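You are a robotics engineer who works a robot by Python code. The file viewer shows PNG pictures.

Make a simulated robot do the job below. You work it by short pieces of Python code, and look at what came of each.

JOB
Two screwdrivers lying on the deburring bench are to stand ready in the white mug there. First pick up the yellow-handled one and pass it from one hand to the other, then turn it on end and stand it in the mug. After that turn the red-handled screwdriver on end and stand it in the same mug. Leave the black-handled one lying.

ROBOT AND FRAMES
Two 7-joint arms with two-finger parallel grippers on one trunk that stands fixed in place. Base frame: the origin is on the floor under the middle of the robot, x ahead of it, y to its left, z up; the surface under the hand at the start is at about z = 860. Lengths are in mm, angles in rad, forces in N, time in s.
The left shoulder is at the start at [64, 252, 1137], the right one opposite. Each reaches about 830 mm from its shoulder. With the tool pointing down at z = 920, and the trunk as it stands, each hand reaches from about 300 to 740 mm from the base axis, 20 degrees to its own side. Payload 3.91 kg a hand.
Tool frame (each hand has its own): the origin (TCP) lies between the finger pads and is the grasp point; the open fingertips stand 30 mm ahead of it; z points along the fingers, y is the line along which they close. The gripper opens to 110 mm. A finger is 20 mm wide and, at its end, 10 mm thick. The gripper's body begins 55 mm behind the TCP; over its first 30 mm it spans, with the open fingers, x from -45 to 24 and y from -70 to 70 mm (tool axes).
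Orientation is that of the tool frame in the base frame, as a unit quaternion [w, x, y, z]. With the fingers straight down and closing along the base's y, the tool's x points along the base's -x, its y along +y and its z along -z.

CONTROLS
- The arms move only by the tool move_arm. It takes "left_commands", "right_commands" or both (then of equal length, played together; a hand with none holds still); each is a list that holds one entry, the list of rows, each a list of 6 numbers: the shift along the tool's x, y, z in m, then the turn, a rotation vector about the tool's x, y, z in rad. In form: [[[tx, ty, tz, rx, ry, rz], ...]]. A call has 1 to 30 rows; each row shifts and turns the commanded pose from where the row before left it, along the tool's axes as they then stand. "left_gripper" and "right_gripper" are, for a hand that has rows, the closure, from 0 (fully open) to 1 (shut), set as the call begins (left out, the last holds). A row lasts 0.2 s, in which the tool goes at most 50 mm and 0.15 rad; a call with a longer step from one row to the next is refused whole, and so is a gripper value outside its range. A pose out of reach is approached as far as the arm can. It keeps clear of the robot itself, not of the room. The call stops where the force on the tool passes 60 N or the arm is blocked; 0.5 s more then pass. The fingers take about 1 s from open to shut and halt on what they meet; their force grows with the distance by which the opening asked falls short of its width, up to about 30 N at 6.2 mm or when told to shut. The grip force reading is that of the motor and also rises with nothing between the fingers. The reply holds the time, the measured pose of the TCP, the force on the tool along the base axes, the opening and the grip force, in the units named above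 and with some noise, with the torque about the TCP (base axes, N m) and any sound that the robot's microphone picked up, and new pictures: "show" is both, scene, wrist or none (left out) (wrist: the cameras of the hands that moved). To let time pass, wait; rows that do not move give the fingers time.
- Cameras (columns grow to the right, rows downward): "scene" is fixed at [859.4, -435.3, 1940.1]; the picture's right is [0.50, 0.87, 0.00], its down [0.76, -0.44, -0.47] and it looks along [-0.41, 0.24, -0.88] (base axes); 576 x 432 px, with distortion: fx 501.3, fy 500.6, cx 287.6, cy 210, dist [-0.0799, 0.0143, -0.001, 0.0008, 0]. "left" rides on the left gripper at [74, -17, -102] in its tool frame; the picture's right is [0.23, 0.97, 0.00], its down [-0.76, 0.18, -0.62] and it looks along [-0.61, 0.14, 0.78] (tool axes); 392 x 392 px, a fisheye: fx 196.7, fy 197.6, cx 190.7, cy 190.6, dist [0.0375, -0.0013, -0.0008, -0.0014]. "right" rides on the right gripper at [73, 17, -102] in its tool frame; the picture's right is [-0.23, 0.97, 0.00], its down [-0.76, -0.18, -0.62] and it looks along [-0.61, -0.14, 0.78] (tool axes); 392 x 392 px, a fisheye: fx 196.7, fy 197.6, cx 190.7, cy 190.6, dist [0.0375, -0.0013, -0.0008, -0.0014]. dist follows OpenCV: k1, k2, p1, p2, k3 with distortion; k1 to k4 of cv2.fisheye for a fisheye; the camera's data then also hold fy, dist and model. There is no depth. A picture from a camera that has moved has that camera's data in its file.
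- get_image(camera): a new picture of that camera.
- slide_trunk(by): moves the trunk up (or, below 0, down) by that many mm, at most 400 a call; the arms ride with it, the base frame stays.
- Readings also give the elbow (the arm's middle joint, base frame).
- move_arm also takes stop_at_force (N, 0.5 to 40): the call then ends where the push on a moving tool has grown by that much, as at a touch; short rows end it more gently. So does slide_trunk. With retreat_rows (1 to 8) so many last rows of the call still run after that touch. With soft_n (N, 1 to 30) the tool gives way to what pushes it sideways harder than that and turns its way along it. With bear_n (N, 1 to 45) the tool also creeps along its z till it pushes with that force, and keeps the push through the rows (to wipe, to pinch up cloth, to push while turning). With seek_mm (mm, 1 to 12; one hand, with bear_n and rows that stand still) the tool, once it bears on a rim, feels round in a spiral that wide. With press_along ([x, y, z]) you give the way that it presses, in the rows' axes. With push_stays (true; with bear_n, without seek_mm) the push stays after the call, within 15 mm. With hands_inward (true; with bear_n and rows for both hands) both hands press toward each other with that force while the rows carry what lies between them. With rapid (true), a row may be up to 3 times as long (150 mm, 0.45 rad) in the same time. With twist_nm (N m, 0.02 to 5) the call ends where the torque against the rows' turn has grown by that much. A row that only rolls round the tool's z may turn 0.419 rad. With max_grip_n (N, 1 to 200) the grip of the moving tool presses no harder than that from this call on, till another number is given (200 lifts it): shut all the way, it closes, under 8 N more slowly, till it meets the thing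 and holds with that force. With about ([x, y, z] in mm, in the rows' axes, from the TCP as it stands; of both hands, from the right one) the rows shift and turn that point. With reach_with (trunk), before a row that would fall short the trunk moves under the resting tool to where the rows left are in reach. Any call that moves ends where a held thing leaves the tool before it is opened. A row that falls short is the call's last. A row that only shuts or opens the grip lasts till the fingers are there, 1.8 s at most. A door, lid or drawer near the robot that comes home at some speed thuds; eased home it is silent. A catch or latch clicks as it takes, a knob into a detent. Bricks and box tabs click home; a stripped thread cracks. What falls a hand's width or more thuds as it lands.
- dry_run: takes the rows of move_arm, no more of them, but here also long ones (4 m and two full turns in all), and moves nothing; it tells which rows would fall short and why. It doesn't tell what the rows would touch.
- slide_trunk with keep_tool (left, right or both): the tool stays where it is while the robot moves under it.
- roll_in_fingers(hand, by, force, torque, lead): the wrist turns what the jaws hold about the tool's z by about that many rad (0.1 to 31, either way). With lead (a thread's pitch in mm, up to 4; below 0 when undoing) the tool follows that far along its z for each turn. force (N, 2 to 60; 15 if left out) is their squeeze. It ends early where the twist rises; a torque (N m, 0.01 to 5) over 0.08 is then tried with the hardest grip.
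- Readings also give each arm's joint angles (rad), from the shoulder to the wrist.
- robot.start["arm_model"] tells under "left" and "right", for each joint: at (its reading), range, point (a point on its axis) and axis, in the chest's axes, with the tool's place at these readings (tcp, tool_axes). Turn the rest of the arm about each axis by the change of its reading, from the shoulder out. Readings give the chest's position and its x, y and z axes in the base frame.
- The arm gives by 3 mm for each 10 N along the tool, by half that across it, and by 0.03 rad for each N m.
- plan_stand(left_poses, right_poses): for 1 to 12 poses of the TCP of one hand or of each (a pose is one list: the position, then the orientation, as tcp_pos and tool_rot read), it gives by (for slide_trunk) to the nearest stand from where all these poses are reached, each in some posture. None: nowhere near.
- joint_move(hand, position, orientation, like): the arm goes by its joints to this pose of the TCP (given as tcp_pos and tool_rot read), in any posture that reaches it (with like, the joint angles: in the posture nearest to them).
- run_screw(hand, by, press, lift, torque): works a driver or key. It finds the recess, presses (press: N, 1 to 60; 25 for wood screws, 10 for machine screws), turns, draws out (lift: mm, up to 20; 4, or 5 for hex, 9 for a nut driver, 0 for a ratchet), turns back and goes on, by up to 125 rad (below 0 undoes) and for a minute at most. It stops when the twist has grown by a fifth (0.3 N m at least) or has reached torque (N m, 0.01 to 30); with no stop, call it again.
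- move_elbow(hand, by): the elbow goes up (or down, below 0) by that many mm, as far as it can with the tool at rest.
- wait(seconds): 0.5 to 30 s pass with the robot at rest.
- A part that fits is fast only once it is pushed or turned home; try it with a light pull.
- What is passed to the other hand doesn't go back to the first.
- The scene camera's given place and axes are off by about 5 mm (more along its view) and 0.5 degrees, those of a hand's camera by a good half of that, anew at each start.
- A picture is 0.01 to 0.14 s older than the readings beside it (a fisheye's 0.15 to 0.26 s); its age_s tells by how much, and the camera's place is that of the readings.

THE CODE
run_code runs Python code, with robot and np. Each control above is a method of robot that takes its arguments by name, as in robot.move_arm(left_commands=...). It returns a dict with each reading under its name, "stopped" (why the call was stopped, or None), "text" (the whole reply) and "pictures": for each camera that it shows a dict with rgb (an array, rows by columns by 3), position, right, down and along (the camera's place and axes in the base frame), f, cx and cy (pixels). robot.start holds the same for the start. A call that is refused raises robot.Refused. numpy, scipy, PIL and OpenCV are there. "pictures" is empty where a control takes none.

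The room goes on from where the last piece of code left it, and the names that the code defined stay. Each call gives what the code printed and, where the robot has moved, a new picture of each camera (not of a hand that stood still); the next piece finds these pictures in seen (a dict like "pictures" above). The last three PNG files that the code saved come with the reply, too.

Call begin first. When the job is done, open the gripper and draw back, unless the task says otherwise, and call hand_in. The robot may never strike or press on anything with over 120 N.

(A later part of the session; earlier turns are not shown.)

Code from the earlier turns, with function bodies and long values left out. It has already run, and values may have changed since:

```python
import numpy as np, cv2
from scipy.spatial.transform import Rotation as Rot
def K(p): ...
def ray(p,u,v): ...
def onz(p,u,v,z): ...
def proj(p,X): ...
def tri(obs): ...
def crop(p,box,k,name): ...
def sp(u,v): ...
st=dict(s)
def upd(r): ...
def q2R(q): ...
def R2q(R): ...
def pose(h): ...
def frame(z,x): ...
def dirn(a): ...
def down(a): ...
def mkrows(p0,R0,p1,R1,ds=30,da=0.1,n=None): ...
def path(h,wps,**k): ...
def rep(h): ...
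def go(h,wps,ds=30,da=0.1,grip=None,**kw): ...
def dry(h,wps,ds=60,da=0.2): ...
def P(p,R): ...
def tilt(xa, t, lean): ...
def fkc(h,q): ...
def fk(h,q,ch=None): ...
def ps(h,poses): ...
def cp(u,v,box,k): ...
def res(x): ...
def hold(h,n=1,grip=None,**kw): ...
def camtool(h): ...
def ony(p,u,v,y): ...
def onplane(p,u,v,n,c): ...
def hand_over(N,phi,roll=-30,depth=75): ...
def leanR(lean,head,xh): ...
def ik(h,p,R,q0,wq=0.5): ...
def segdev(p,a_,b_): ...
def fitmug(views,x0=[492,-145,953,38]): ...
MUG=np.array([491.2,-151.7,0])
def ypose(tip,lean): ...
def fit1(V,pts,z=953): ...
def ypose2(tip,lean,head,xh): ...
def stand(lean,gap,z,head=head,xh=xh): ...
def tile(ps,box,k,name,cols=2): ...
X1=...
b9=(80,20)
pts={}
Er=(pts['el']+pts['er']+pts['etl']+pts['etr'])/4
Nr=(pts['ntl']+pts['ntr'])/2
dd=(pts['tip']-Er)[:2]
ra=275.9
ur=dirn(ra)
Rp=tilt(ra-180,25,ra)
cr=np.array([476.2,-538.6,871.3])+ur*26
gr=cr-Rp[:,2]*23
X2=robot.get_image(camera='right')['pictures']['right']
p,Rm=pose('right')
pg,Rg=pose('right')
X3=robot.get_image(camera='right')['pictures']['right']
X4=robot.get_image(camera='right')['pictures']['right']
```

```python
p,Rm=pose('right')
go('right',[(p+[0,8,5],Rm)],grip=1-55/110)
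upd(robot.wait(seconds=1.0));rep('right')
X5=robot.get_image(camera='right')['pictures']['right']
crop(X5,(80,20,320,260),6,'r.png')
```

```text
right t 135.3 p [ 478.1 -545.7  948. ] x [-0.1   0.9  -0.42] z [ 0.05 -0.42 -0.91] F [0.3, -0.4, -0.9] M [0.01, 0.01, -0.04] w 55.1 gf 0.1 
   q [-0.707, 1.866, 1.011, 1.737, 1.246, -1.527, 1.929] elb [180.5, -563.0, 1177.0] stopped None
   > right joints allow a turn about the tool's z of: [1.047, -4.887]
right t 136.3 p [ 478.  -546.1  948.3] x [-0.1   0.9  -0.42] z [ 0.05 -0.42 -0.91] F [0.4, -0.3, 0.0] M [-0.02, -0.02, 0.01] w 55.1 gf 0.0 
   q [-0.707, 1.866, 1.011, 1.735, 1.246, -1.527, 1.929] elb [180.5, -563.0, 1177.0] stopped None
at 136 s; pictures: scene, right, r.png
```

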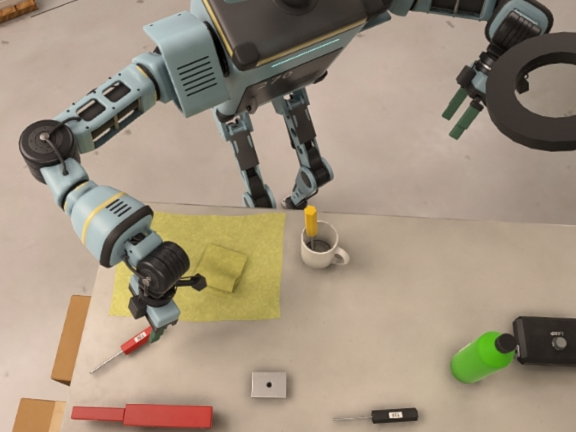

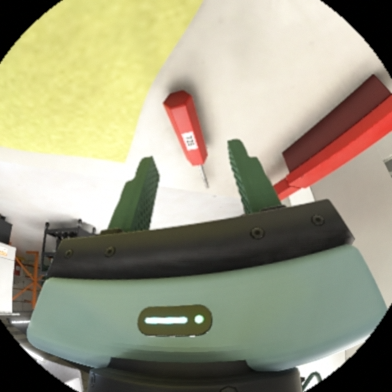

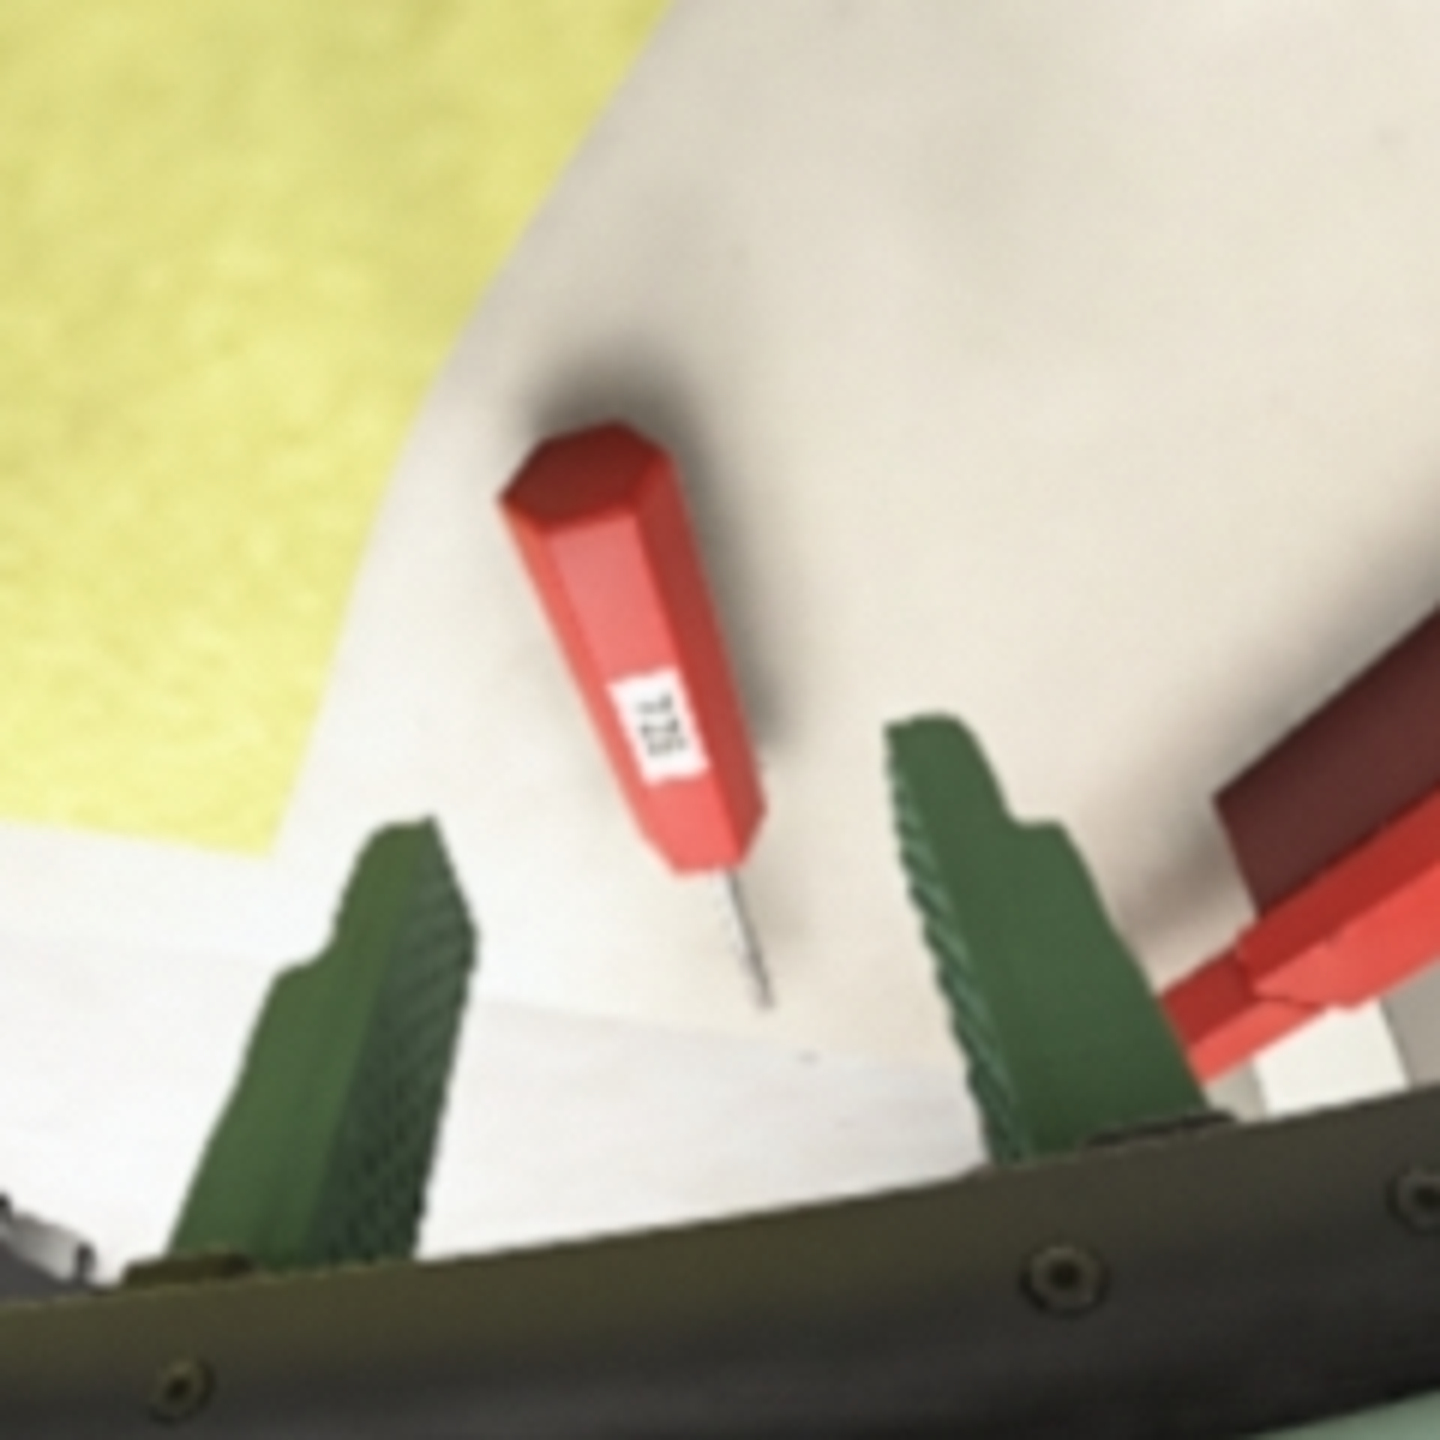

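```python
for n_,(uu,v,z) in dict(el=(498,497,871.3),er=(672,454,871.3),etl=(546,533,882.5),etr=(636,510,882.5),ntl=(676,876,882.5),ntr=(740,866,882.5),tip=(767,1005,871.3)).items():
    pts[n_]=onz(X5,*cp(uu,v,b9,6),z);print(n_,pts[n_])
Er=(pts['el']+pts['er']+pts['etl']+pts['etr'])/4; Nr=(pts['ntl']+pts['ntr'])/2
dd=(pts['tip']-Er)[:2];ra=np.degrees(np.arctan2(dd[1],dd[0]))%360;print(Er,np.linalg.norm(dd),ra)
ur=dirn(ra); Rp=tilt(ra-180,15,ra)
cr=np.array([Er[0],Er[1],871.3])+ur*32; gr=cr-Rp[:,2]*21.5
go('right',[(gr+[0,0,35]-ur*5,Rp),(gr+[0,0,8],Rp)],ds=8,da=0.05,grip=1-46/110)
go('right',[(gr-[0,0,6],Rp)],ds=1.2,stop_at_force=3)
X6=robot.get_image(camera='right')['pictures']['right']
crop(X6,(80,20,320,260),6,'r.png')
```

```text
el [ 461.68 -538.69  871.3 ]
er [ 486.74 -535.91  871.3 ]
etl [ 468.41 -537.74  882.5 ]
etr [ 480.77 -536.19  882.5 ]
ntl [ 477.91 -623.43  882.5 ]
ntr [ 490.31 -622.97  882.5 ]
tip [ 495.03 -702.65  871.3 ]
[ 474.4  -537.13  876.9 ] 166.79853539019442 277.10574101988846
right t 138.3 p [ 477.2 -563.9  899.2] x [-0.12  0.96 -0.26] z [ 0.03 -0.26 -0.96] F [0.9, 0.7, -0.8] M [0.02, -0.02, 0.01] w 46.5 gf 0.1 
   q [-0.784, 1.852, 0.983, 1.597, 1.391, -1.349, 1.778] elb [179.8, -564.6, 1164.1] stopped None
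   > right joints allow a turn about the tool's z of: [1.222, -4.712]
right t 141.0 p [ 478.5 -564.2  891.2] x [-0.12  0.96 -0.25] z [ 0.03 -0.25 -0.97] F [-0.3, 0.3, 0.2] M [0.05, 0.0, 0.01] w 46.5 gf 0.1 
   q [-0.799, 1.859, 0.974, 1.588, 1.395, -1.319, 1.78] elb [181.1, -566.2, 1161.2] stopped stopped in row 11 (right hand): the force on the tool changed by as much as was asked; the commanded pose now lies on the row's line, as far along as the tool got
   > right joints allow a turn about the tool's z of: [1.222, -4.712]
   > stopped in row 11 (right hand): the force on the tool changed by as much as was asked; the commanded pose now lies on the row's line, as far along as the tool got
at 141 s; pictures: scene, right, r.png
```

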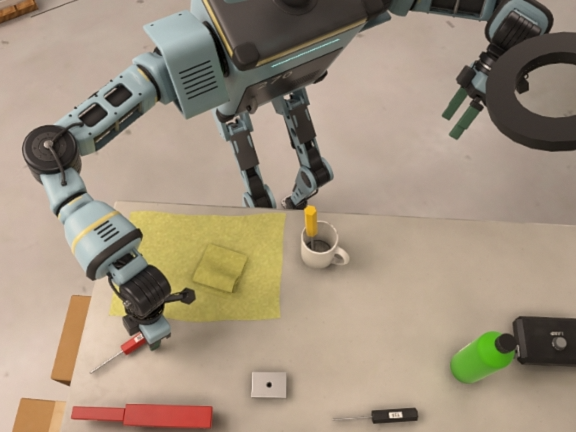

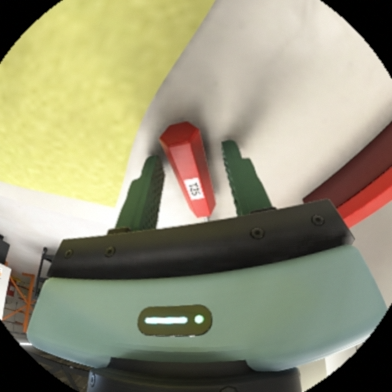

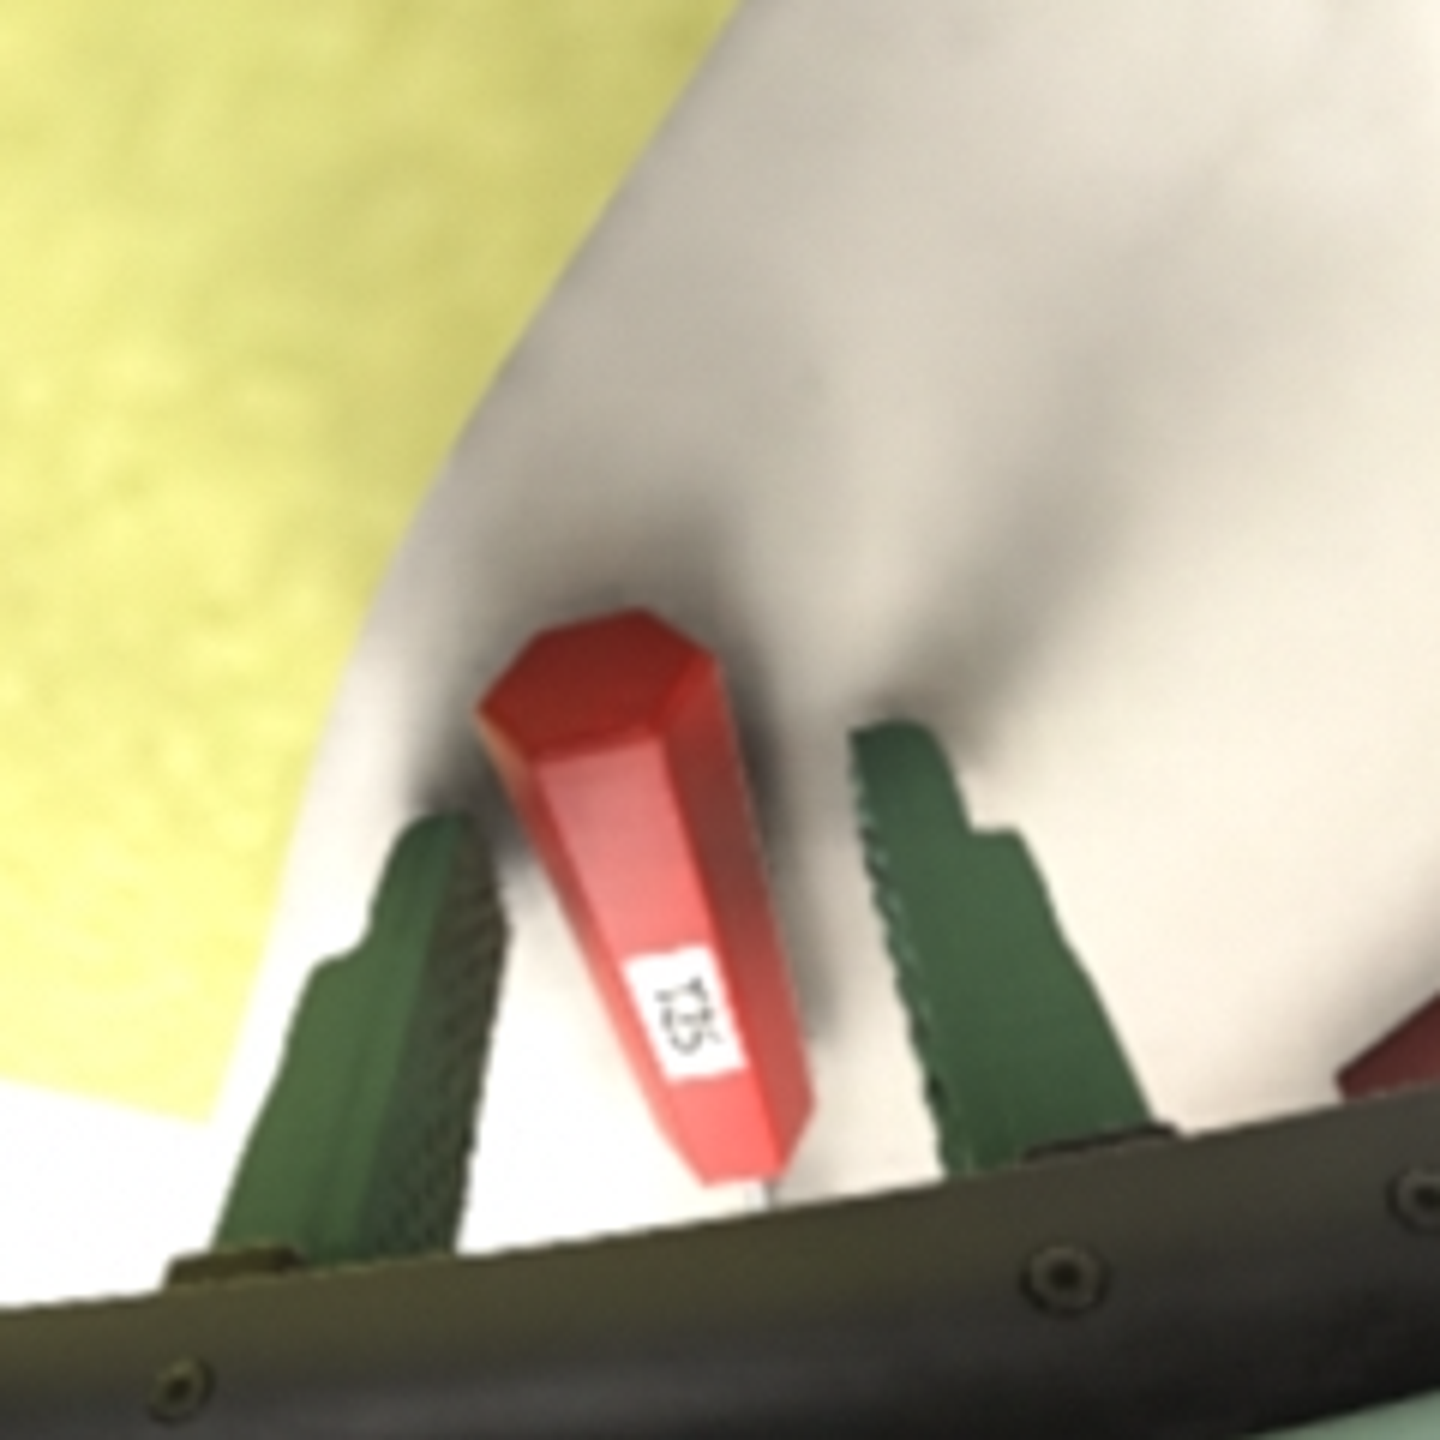

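```python
p,Rm=pose('right')
go('right',[(p+[-1.5,0,0.7],Rm)])
hold('right',3,grip=0.72)
hold('right',5,grip=1.0)
pg,Rg=pose('right')
X7=robot.get_image(camera='right')['pictures']['right']
for dz in (8,20,35):
    go('right',[(pg+[0,0,dz],Rg)],ds=4,grip=1.0)
    upd(robot.wait(seconds=1.0));print(dz,st['right_grip_width'],st['right_grip_force'])
    if st['right_grip_force']<20 or st['right_grip_width']<20: break
X8=robot.get_image(camera='right')['pictures']['right']
tile([X7,X8],(130,100,260,240),6,'r.png')
```

```text
right t 141.4 p [ 476.8 -564.6  893.2] x [-0.12  0.96 -0.25] z [ 0.03 -0.25 -0.97] F [-1.2, 0.4, 0.2] M [0.0, -0.02, 0.0] w 46.5 gf 0.1 
   q [-0.794, 1.852, 0.974, 1.593, 1.393, -1.325, 1.782] elb [179.6, -565.1, 1164.7] stopped None
   > right joints allow a turn about the tool's z of: [1.222, -4.712]
right t 142.4 p [ 476.8 -564.6  893.2] x [-0.12  0.96 -0.25] z [ 0.03 -0.25 -0.97] F [-0.4, 0.7, 0.1] M [0.0, 0.01, -0.02] w 30.4 gf 0.0 
   q [-0.794, 1.852, 0.974, 1.593, 1.393, -1.325, 1.782] elb [179.6, -565.1, 1164.7] stopped None
   > right joints allow a turn about the tool's z of: [1.222, -4.712]
right t 143.8 p [ 476.8 -564.6  893.2] x [-0.12  0.96 -0.25] z [ 0.03 -0.25 -0.97] F [1.5, -0.3, 1.5] M [-0.01, 0.01, 0.0] w 25.0 gf 29.6 
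   q [-0.794, 1.852, 0.974, 1.593, 1.393, -1.325, 1.78] elb [179.6, -565.1, 1164.7] stopped None
   > right joints allow a turn about the tool's z of: [1.222, -4.712]
right t 144.7 p [ 476.9 -563.7  899.7] x [-0.12  0.96 -0.25] z [ 0.03 -0.25 -0.97] F [0.5, -0.3, -0.2] M [0.02, 0.02, 0.01] w 25.0 gf 30.0 
   q [-0.777, 1.848, 0.977, 1.599, 1.396, -1.344, 1.775] elb [178.8, -564.1, 1163.1] stopped None
   > right joints allow a turn about the tool's z of: [1.222, -4.712]
8 25.0 29.4
right t 146.8 p [ 476.3 -564.4  914.1] x [-0.12  0.96 -0.25] z [ 0.03 -0.25 -0.97] F [-0.8, 0.7, -1.3] M [0.03, -0.01, 0.02] w 25.0 gf 29.7 
   q [-0.747, 1.841, 0.984, 1.606, 1.403, -1.377, 1.765] elb [173.2, -568.3, 1166.3] stopped None
   > right joints allow a turn about the tool's z of: [1.222, -4.712]
20 25.0 30.0
right t 148.9 p [ 476.3 -564.9  927.1] x [-0.12  0.96 -0.25] z [ 0.03 -0.25 -0.97] F [-0.4, -0.3, -0.8] M [-0.02, -0.02, -0.01] w 25.0 gf 29.9 
   q [-0.717, 1.836, 0.99, 1.609, 1.408, -1.41, 1.754] elb [169.9, -568.6, 1168.6] stopped None
   > right joints allow a turn about the tool's z of: [1.222, -4.712]
35 25.0 29.8
at 150 s; pictures: scene, right, r.png
```

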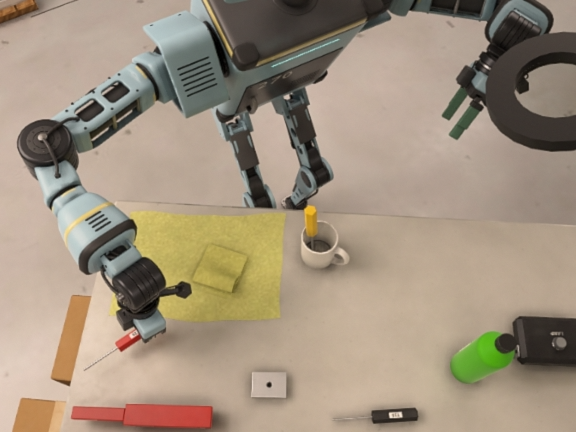

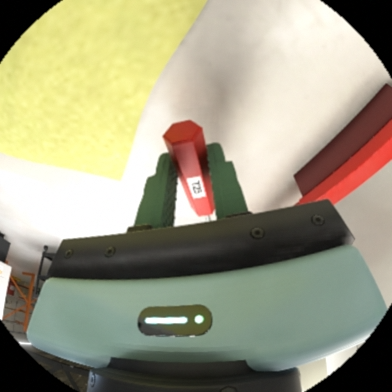

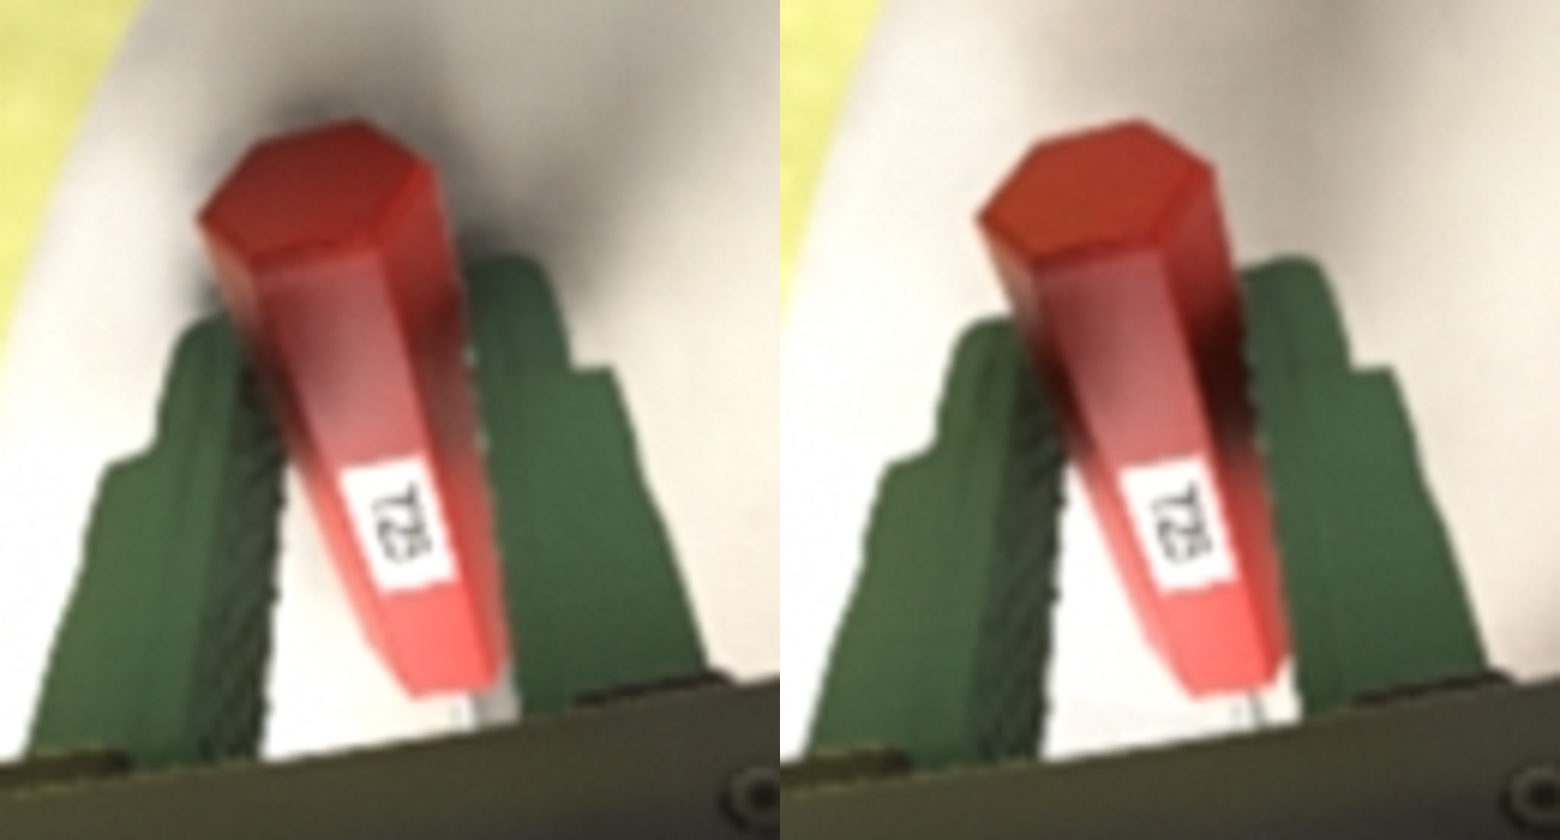

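```python
ER=Rg.T@(np.array([Er[0],Er[1],871.3])-pg); ER[1]=0; DR=Rg.T@ur; DR[1]=0; DR/=np.linalg.norm(DR)
TIPR=ER+170*DR; print(ER,DR,TIPR)
Bt=np.column_stack([-DR,[0,1,0],np.cross(-DR,[0,1,0])])   # object frame in tool: up, y, forward
def rpose(tip,hz,lean=0,head=15):
    R0=frame(dirn(hz),[0,0,1])@Bt.T
    R_=Rot.from_rotvec(np.cross([0,0,1.],dirn(head))*np.radians(lean)).as_matrix()@R0
    return np.array(tip,float)-R_@TIPR,R_
for hz,hd in ((75,15),(60,0),(90,30),(105,15),(45,345)):
    w=[(np.array([480,-500,1000.]),Rg),rpose([510,-370,930],hz),rpose(MUG+dirn(hd)*12+[0,-60,985],hz,3,hd),rpose(MUG+dirn(hd)*12+[0,0,985],hz,3,hd),rpose(MUG+dirn(hd)*15+[0,0,865],hz,6,hd)]
    print(hz,w[-1][0],w[-1][1][:,2],end=' ');dry('right',w,ds=40,da=0.15)
```

```text
[32.17  0.   14.26] [-0.97  0.    0.25] [-132.36    0.     57.03]
75 [ 514.46 -165.1  1007.81] [ 0.22  0.93 -0.3 ] every row is in reach
60 [ 510.2  -170.67 1007.81] [ 0.45  0.84 -0.3 ] every row is in reach
90 [ 517.14 -158.62 1007.81] [-0.03  0.95 -0.3 ] every row is in reach
105 [ 525.74 -165.12 1006.67] [-0.28  0.93 -0.25] right hand would fall short: row 24, 25 (row 24: joint 1, 5 at its end (1 is at the shoulder); short by 12.0 mm and 0.017 rad; another posture of the arm reaches the last pose; with reach_with the robot looks for a place from which the rows are in reach)
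45 [ 504.64 -174.94 1007.81] [ 0.66  0.69 -0.3 ] every row is in reach
at 150 s; pictures: scene
```

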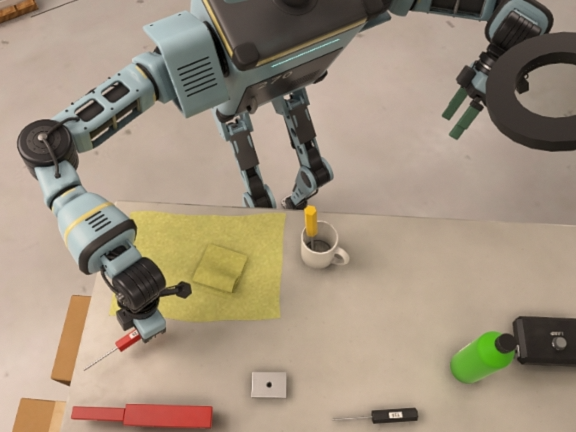

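```python
hz,hd=85,25
w=[(np.array([480,-500,1000.]),Rg),rpose([510,-370,930],hz),rpose(MUG+dirn(hd)*26+[0,-110,980],hz,5,hd)]
r=dry('right',w+[rpose(MUG+dirn(hd)*24+[0,0,980],hz,5,hd),rpose(MUG+dirn(hd)*15+[0,0,865],hz,6,hd)],ds=40,da=0.15)
if 'every' in r['text']:
    for ww in w:
        go('right',[ww],ds=15,da=0.06,grip=1.0)
        if st['stopped'] or st['right_grip_force']<20: break
upd(robot.wait(seconds=0.6))
X9=robot.get_image(camera='right')['pictures']['right']; L14=robot.get_image(camera='left')['pictures']['left']; sc14=robot.get_image(camera='scene')['pictures']['scene']
crop(X9,(80,20,320,260),6,'r.png');crop(L14,(180,90,320,230),8,'l.png');crop(sc14,(220,160,370,290),9,'s.png')
```

```text
every row is in reach
right t 151.7 p [ 481.2 -497.4 1001.5] x [-0.12  0.96 -0.25] z [ 0.03 -0.25 -0.97] F [0.2, 0.3, -0.2] M [0.03, 0.02, 0.03] w 25.0 gf 30.3 
   q [-0.578, 1.904, 1.033, 1.738, 1.489, -1.599, 1.899] elb [183.7, -556.0, 1195.4] stopped None
   > right joints allow a turn about the tool's z of: [1.047, -4.887]
right t 157.6 p [ 507.5 -393.1 1073. ] x [0.02 0.27 0.96] z [ 0.09  0.96 -0.27] F [0.9, -0.6, 0.1] M [0.0, 0.0, 0.04] w 25.0 gf 30.2 
   q [-1.103, 1.848, 1.52, 1.354, 2.88, -1.415, 1.567] elb [183.6, -562.8, 1137.5] stopped None
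   > right joints allow a turn about the tool's z of: [0.0, 0.0]
right t 159.9 p [ 524.8 -267.1 1123.8] x [0.1  0.27 0.96] z [ 0.06  0.96 -0.28] F [-0.1, -0.2, -1.0] M [-0.03, 0.02, 0.0] w 25.0 gf 29.8 
   q [-0.976, 1.974, 1.506, 1.585, 2.852, -1.127, 1.848] elb [220.6, -545.6, 1155.8] stopped None
   > right joints allow a turn about the tool's z of: [1.047, -4.887]
at 161 s; pictures: scene, right, r.png, l.png, s.png
```

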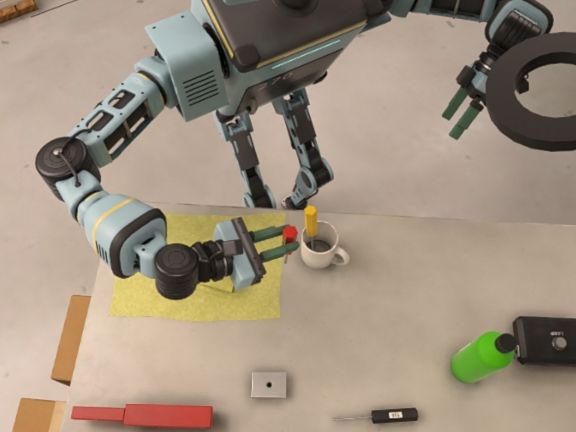

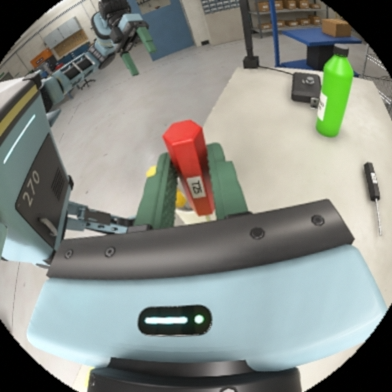

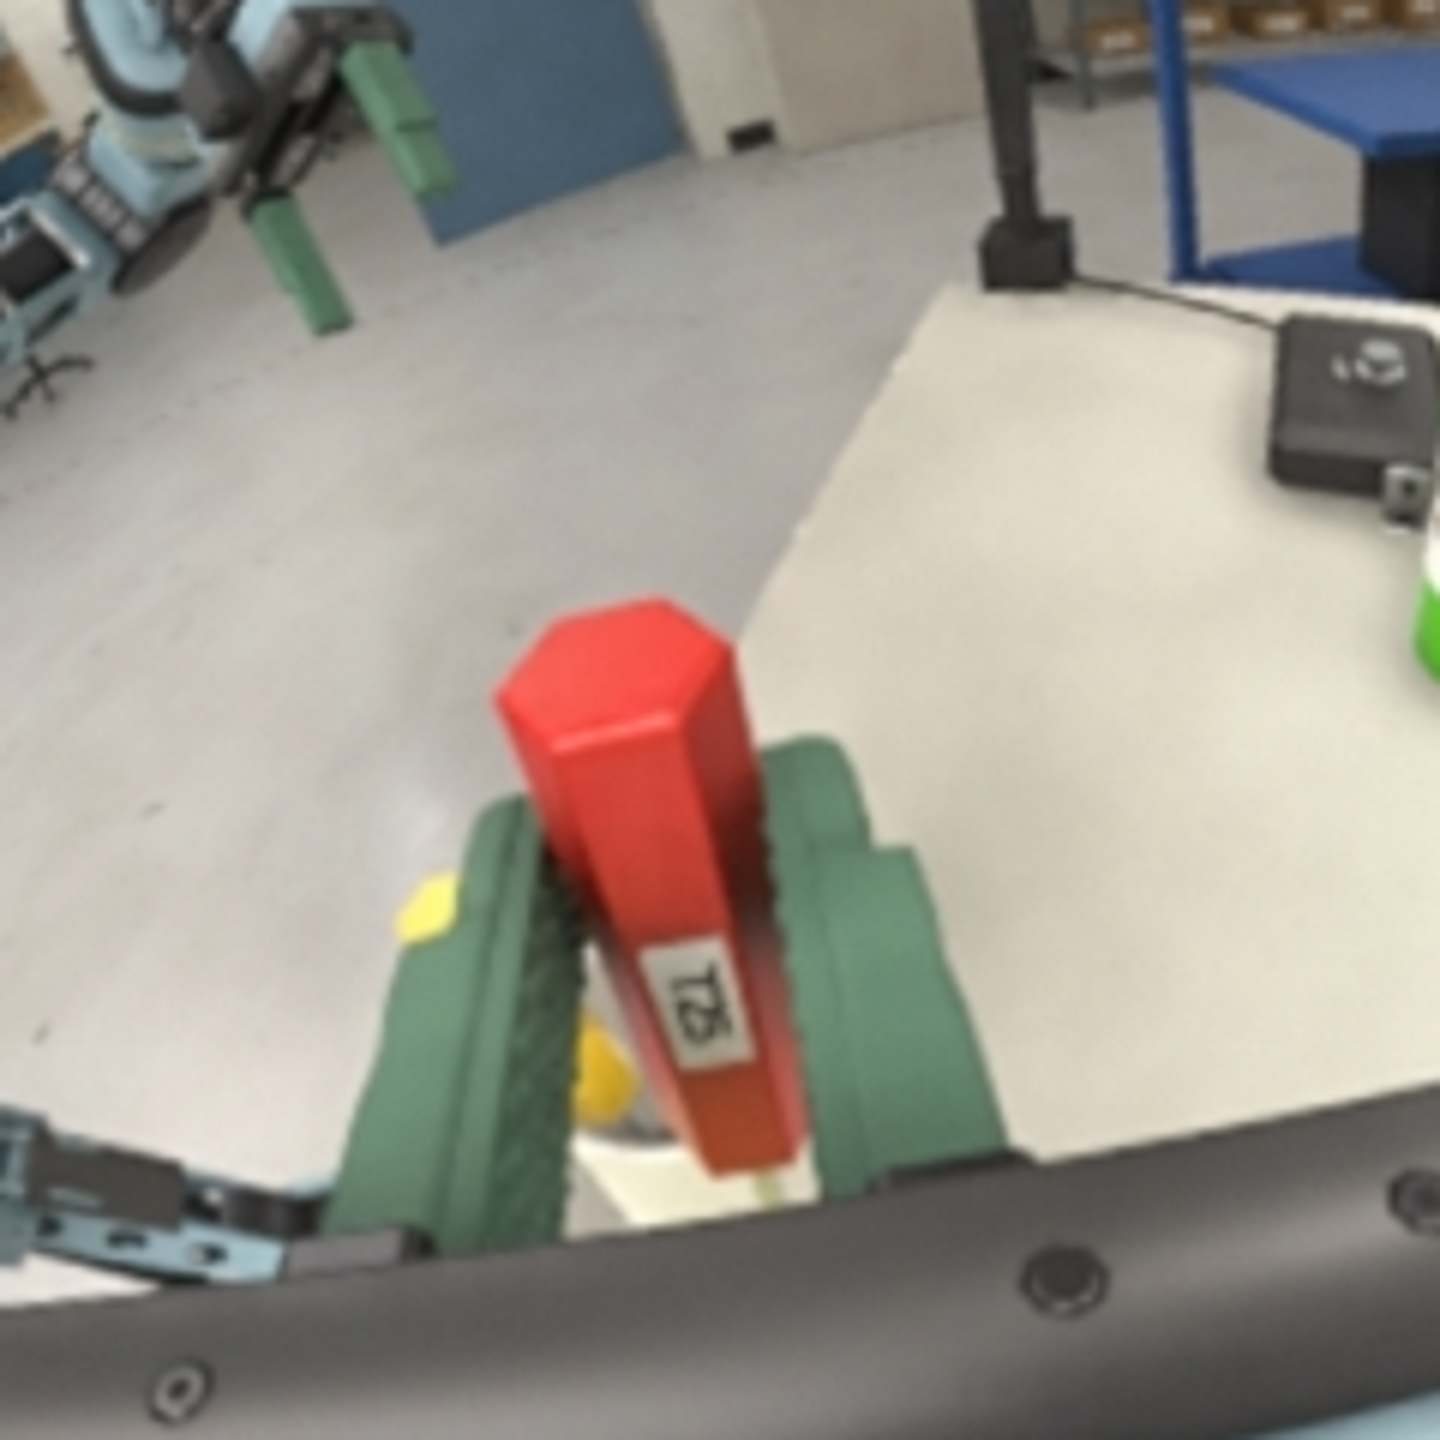

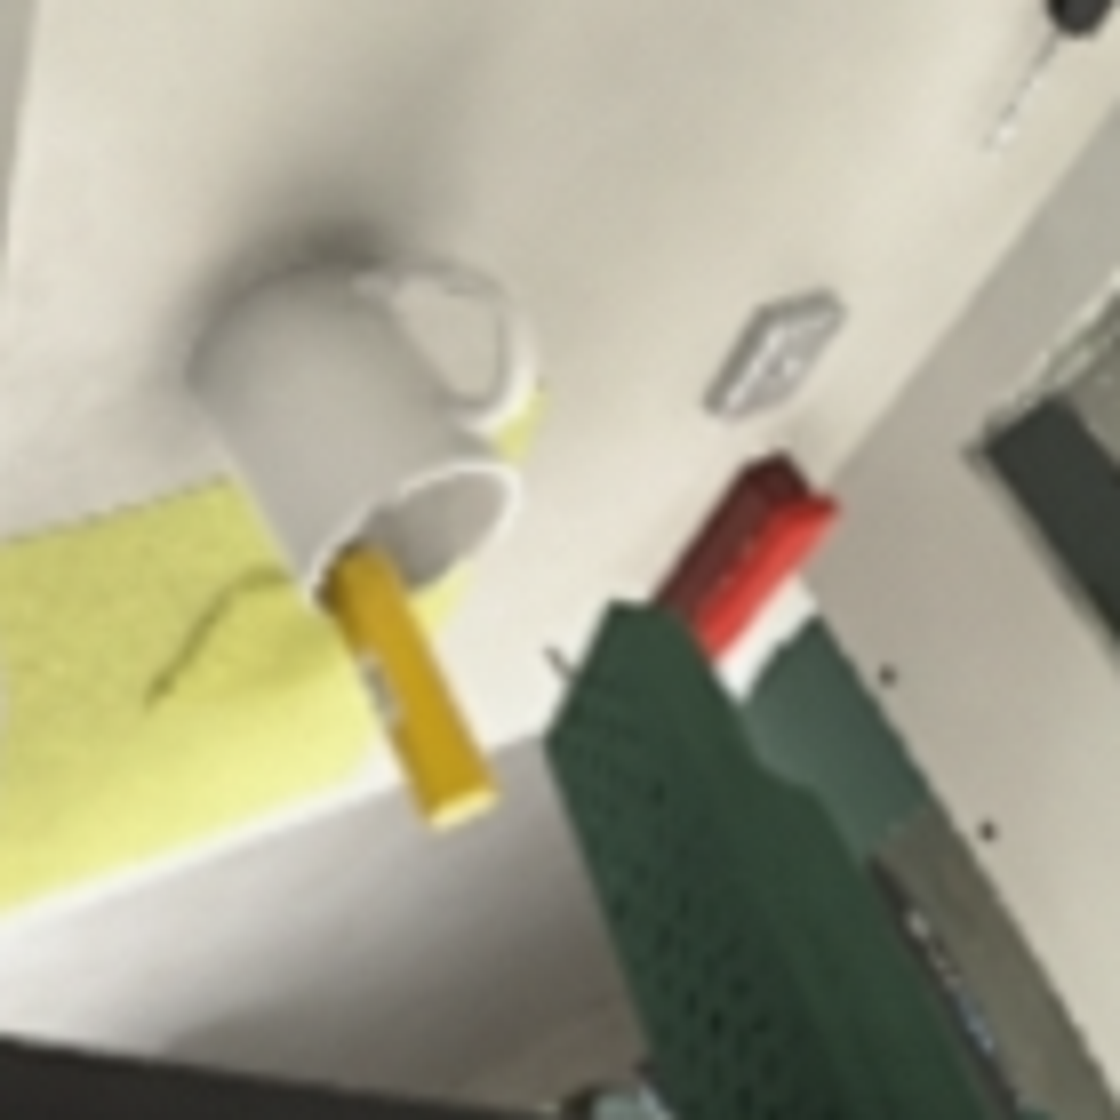

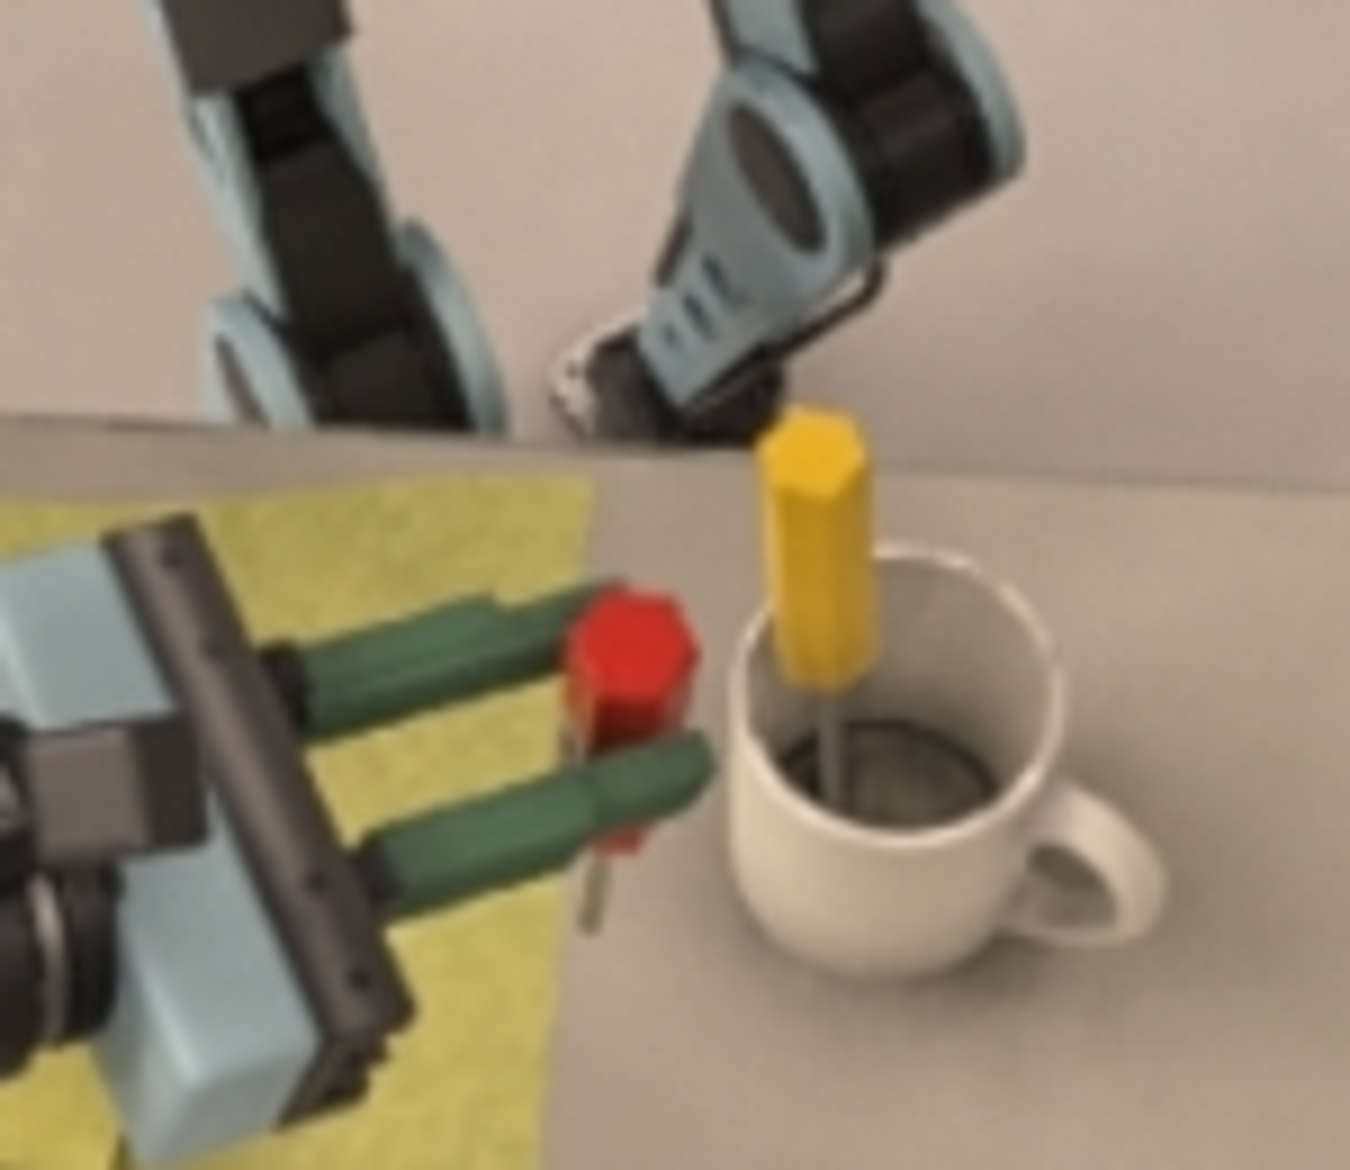

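```python
p,Rm=pose('right');print('model tip',p+Rm@TIPR,'end',p+Rm@ER)
bs=(220,160);bl=(180,90)
print('tip',tri([(sc14,*cp(590,932,bs,9)),(L14,*cp(549,650,bl,8))]))
rs=[cp(uu,v,bs,9) for uu,v in [(738,690),(750,635),(900,549),(970,565),(1030,620),(1057,690),(1040,760),(985,820),(905,840),(820,820),(760,770)]]
rl=[cp(uu,v,bl,8) for uu,v in [(312,590),(330,550),(380,505),(440,472),(490,466),(516,490),(505,525),(465,565),(425,590)]]
print('rim',fitmug([(sc14,rs),(L14,rl)]),fit1(sc14,rs),fit1(L14,rl))
print('ytop',tri([(sc14,*cp(815,453,bs,9)),(L14,*cp(463,808,bl,8))]))
print('rtop by scene',onz(sc14,*cp(635,648,bs,9),(p+Rm@ER)[2]),'tip by scene',onz(sc14,*cp(590,932,bs,9),(p+Rm@TIPR)[2]))
```

```text
model tip [ 515.67 -249.9   980.11] end [ 528.38 -246.54 1149.6 ]
tip (array([ 516.42, -244.99,  978.36]), [array([-0.35, -0.47]), array([ 0.25, -0.31])])
rim (array([ 492.44, -146.1 ,  957.44,   38.33]), np.float64(2.053278077256529)) [ 491.46 -144.66   38.77] [ 491.83 -156.57   38.94]
ytop (array([ 461.58, -153.87, 1036.52]), [array([-0.11, -0.21]), array([ 0.11, -0.14])])
rtop by scene [ 531.25 -241.69 1149.6 ] tip by scene [ 518.27 -245.22  980.11]
at 161 s; pictures: none, as the robot has not moved
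```

```python
MUG=np.array([492,-151.3,0])
def rstand(z,lean=5,gap=4.5):
    t=np.radians(lean); s_=35.7-11.25/np.cos(t)-gap-(952-z)*np.tan(t)
    return rpose(MUG+dirn(hd)*s_+[0,0,z],hz,lean,hd)
go('right',[rstand(982)],ds=12,grip=1.0)
go('right',[rstand(915)],ds=5,stop_at_force=3)
upd(robot.wait(seconds=0.6));rep('right')
def shots():
    X=robot.get_image(camera='right')['pictures']['right']; L_=robot.get_image(camera='left')['pictures']['left']; S_=robot.get_image(camera='scene')['pictures']['scene']
    crop(X,(110,80,290,260),7,'r.png');crop(L_,(180,90,320,230),8,'l.png');crop(S_,(260,180,370,290),11,'s.png');return X,L_,S_
X10,L15,sc15=shots()
```

```text
right t 162.9 p [ 521.2 -157.1 1124.1] x [0.1  0.29 0.95] z [ 0.06  0.95 -0.3 ] F [-0.5, -0.1, -0.2] M [0.01, -0.03, -0.01] w 25.0 gf 30.2 
   q [-0.932, 2.121, 1.471, 1.749, 2.801, -0.84, 1.981] elb [264.0, -519.4, 1168.6] stopped None
   > right joints allow a turn about the tool's z of: [1.047, -5.061]
right t 166.1 p [ 518.  -161.1 1059.2] x [0.1  0.28 0.95] z [ 0.07  0.95 -0.29] F [0.0, -0.1, -1.0] M [0.02, 0.02, -0.07] w 25.0 gf 29.7 
   q [-1.058, 2.098, 1.443, 1.773, 2.817, -0.782, 1.82] elb [258.8, -525.5, 1142.4] stopped None
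   > right joints allow a turn about the tool's z of: [1.222, -4.887]
right t 166.7 p [ 518.  -161.  1059.2] x [0.1  0.28 0.95] z [ 0.07  0.95 -0.29] F [0.5, -0.2, -1.3] M [0.0, -0.01, 0.0] w 25.0 gf 30.5 
   q [-1.058, 2.098, 1.443, 1.773, 2.817, -0.784, 1.822] elb [258.8, -525.5, 1142.4] stopped None
at 167 s; pictures: scene, right, r.png, l.png, s.png
```

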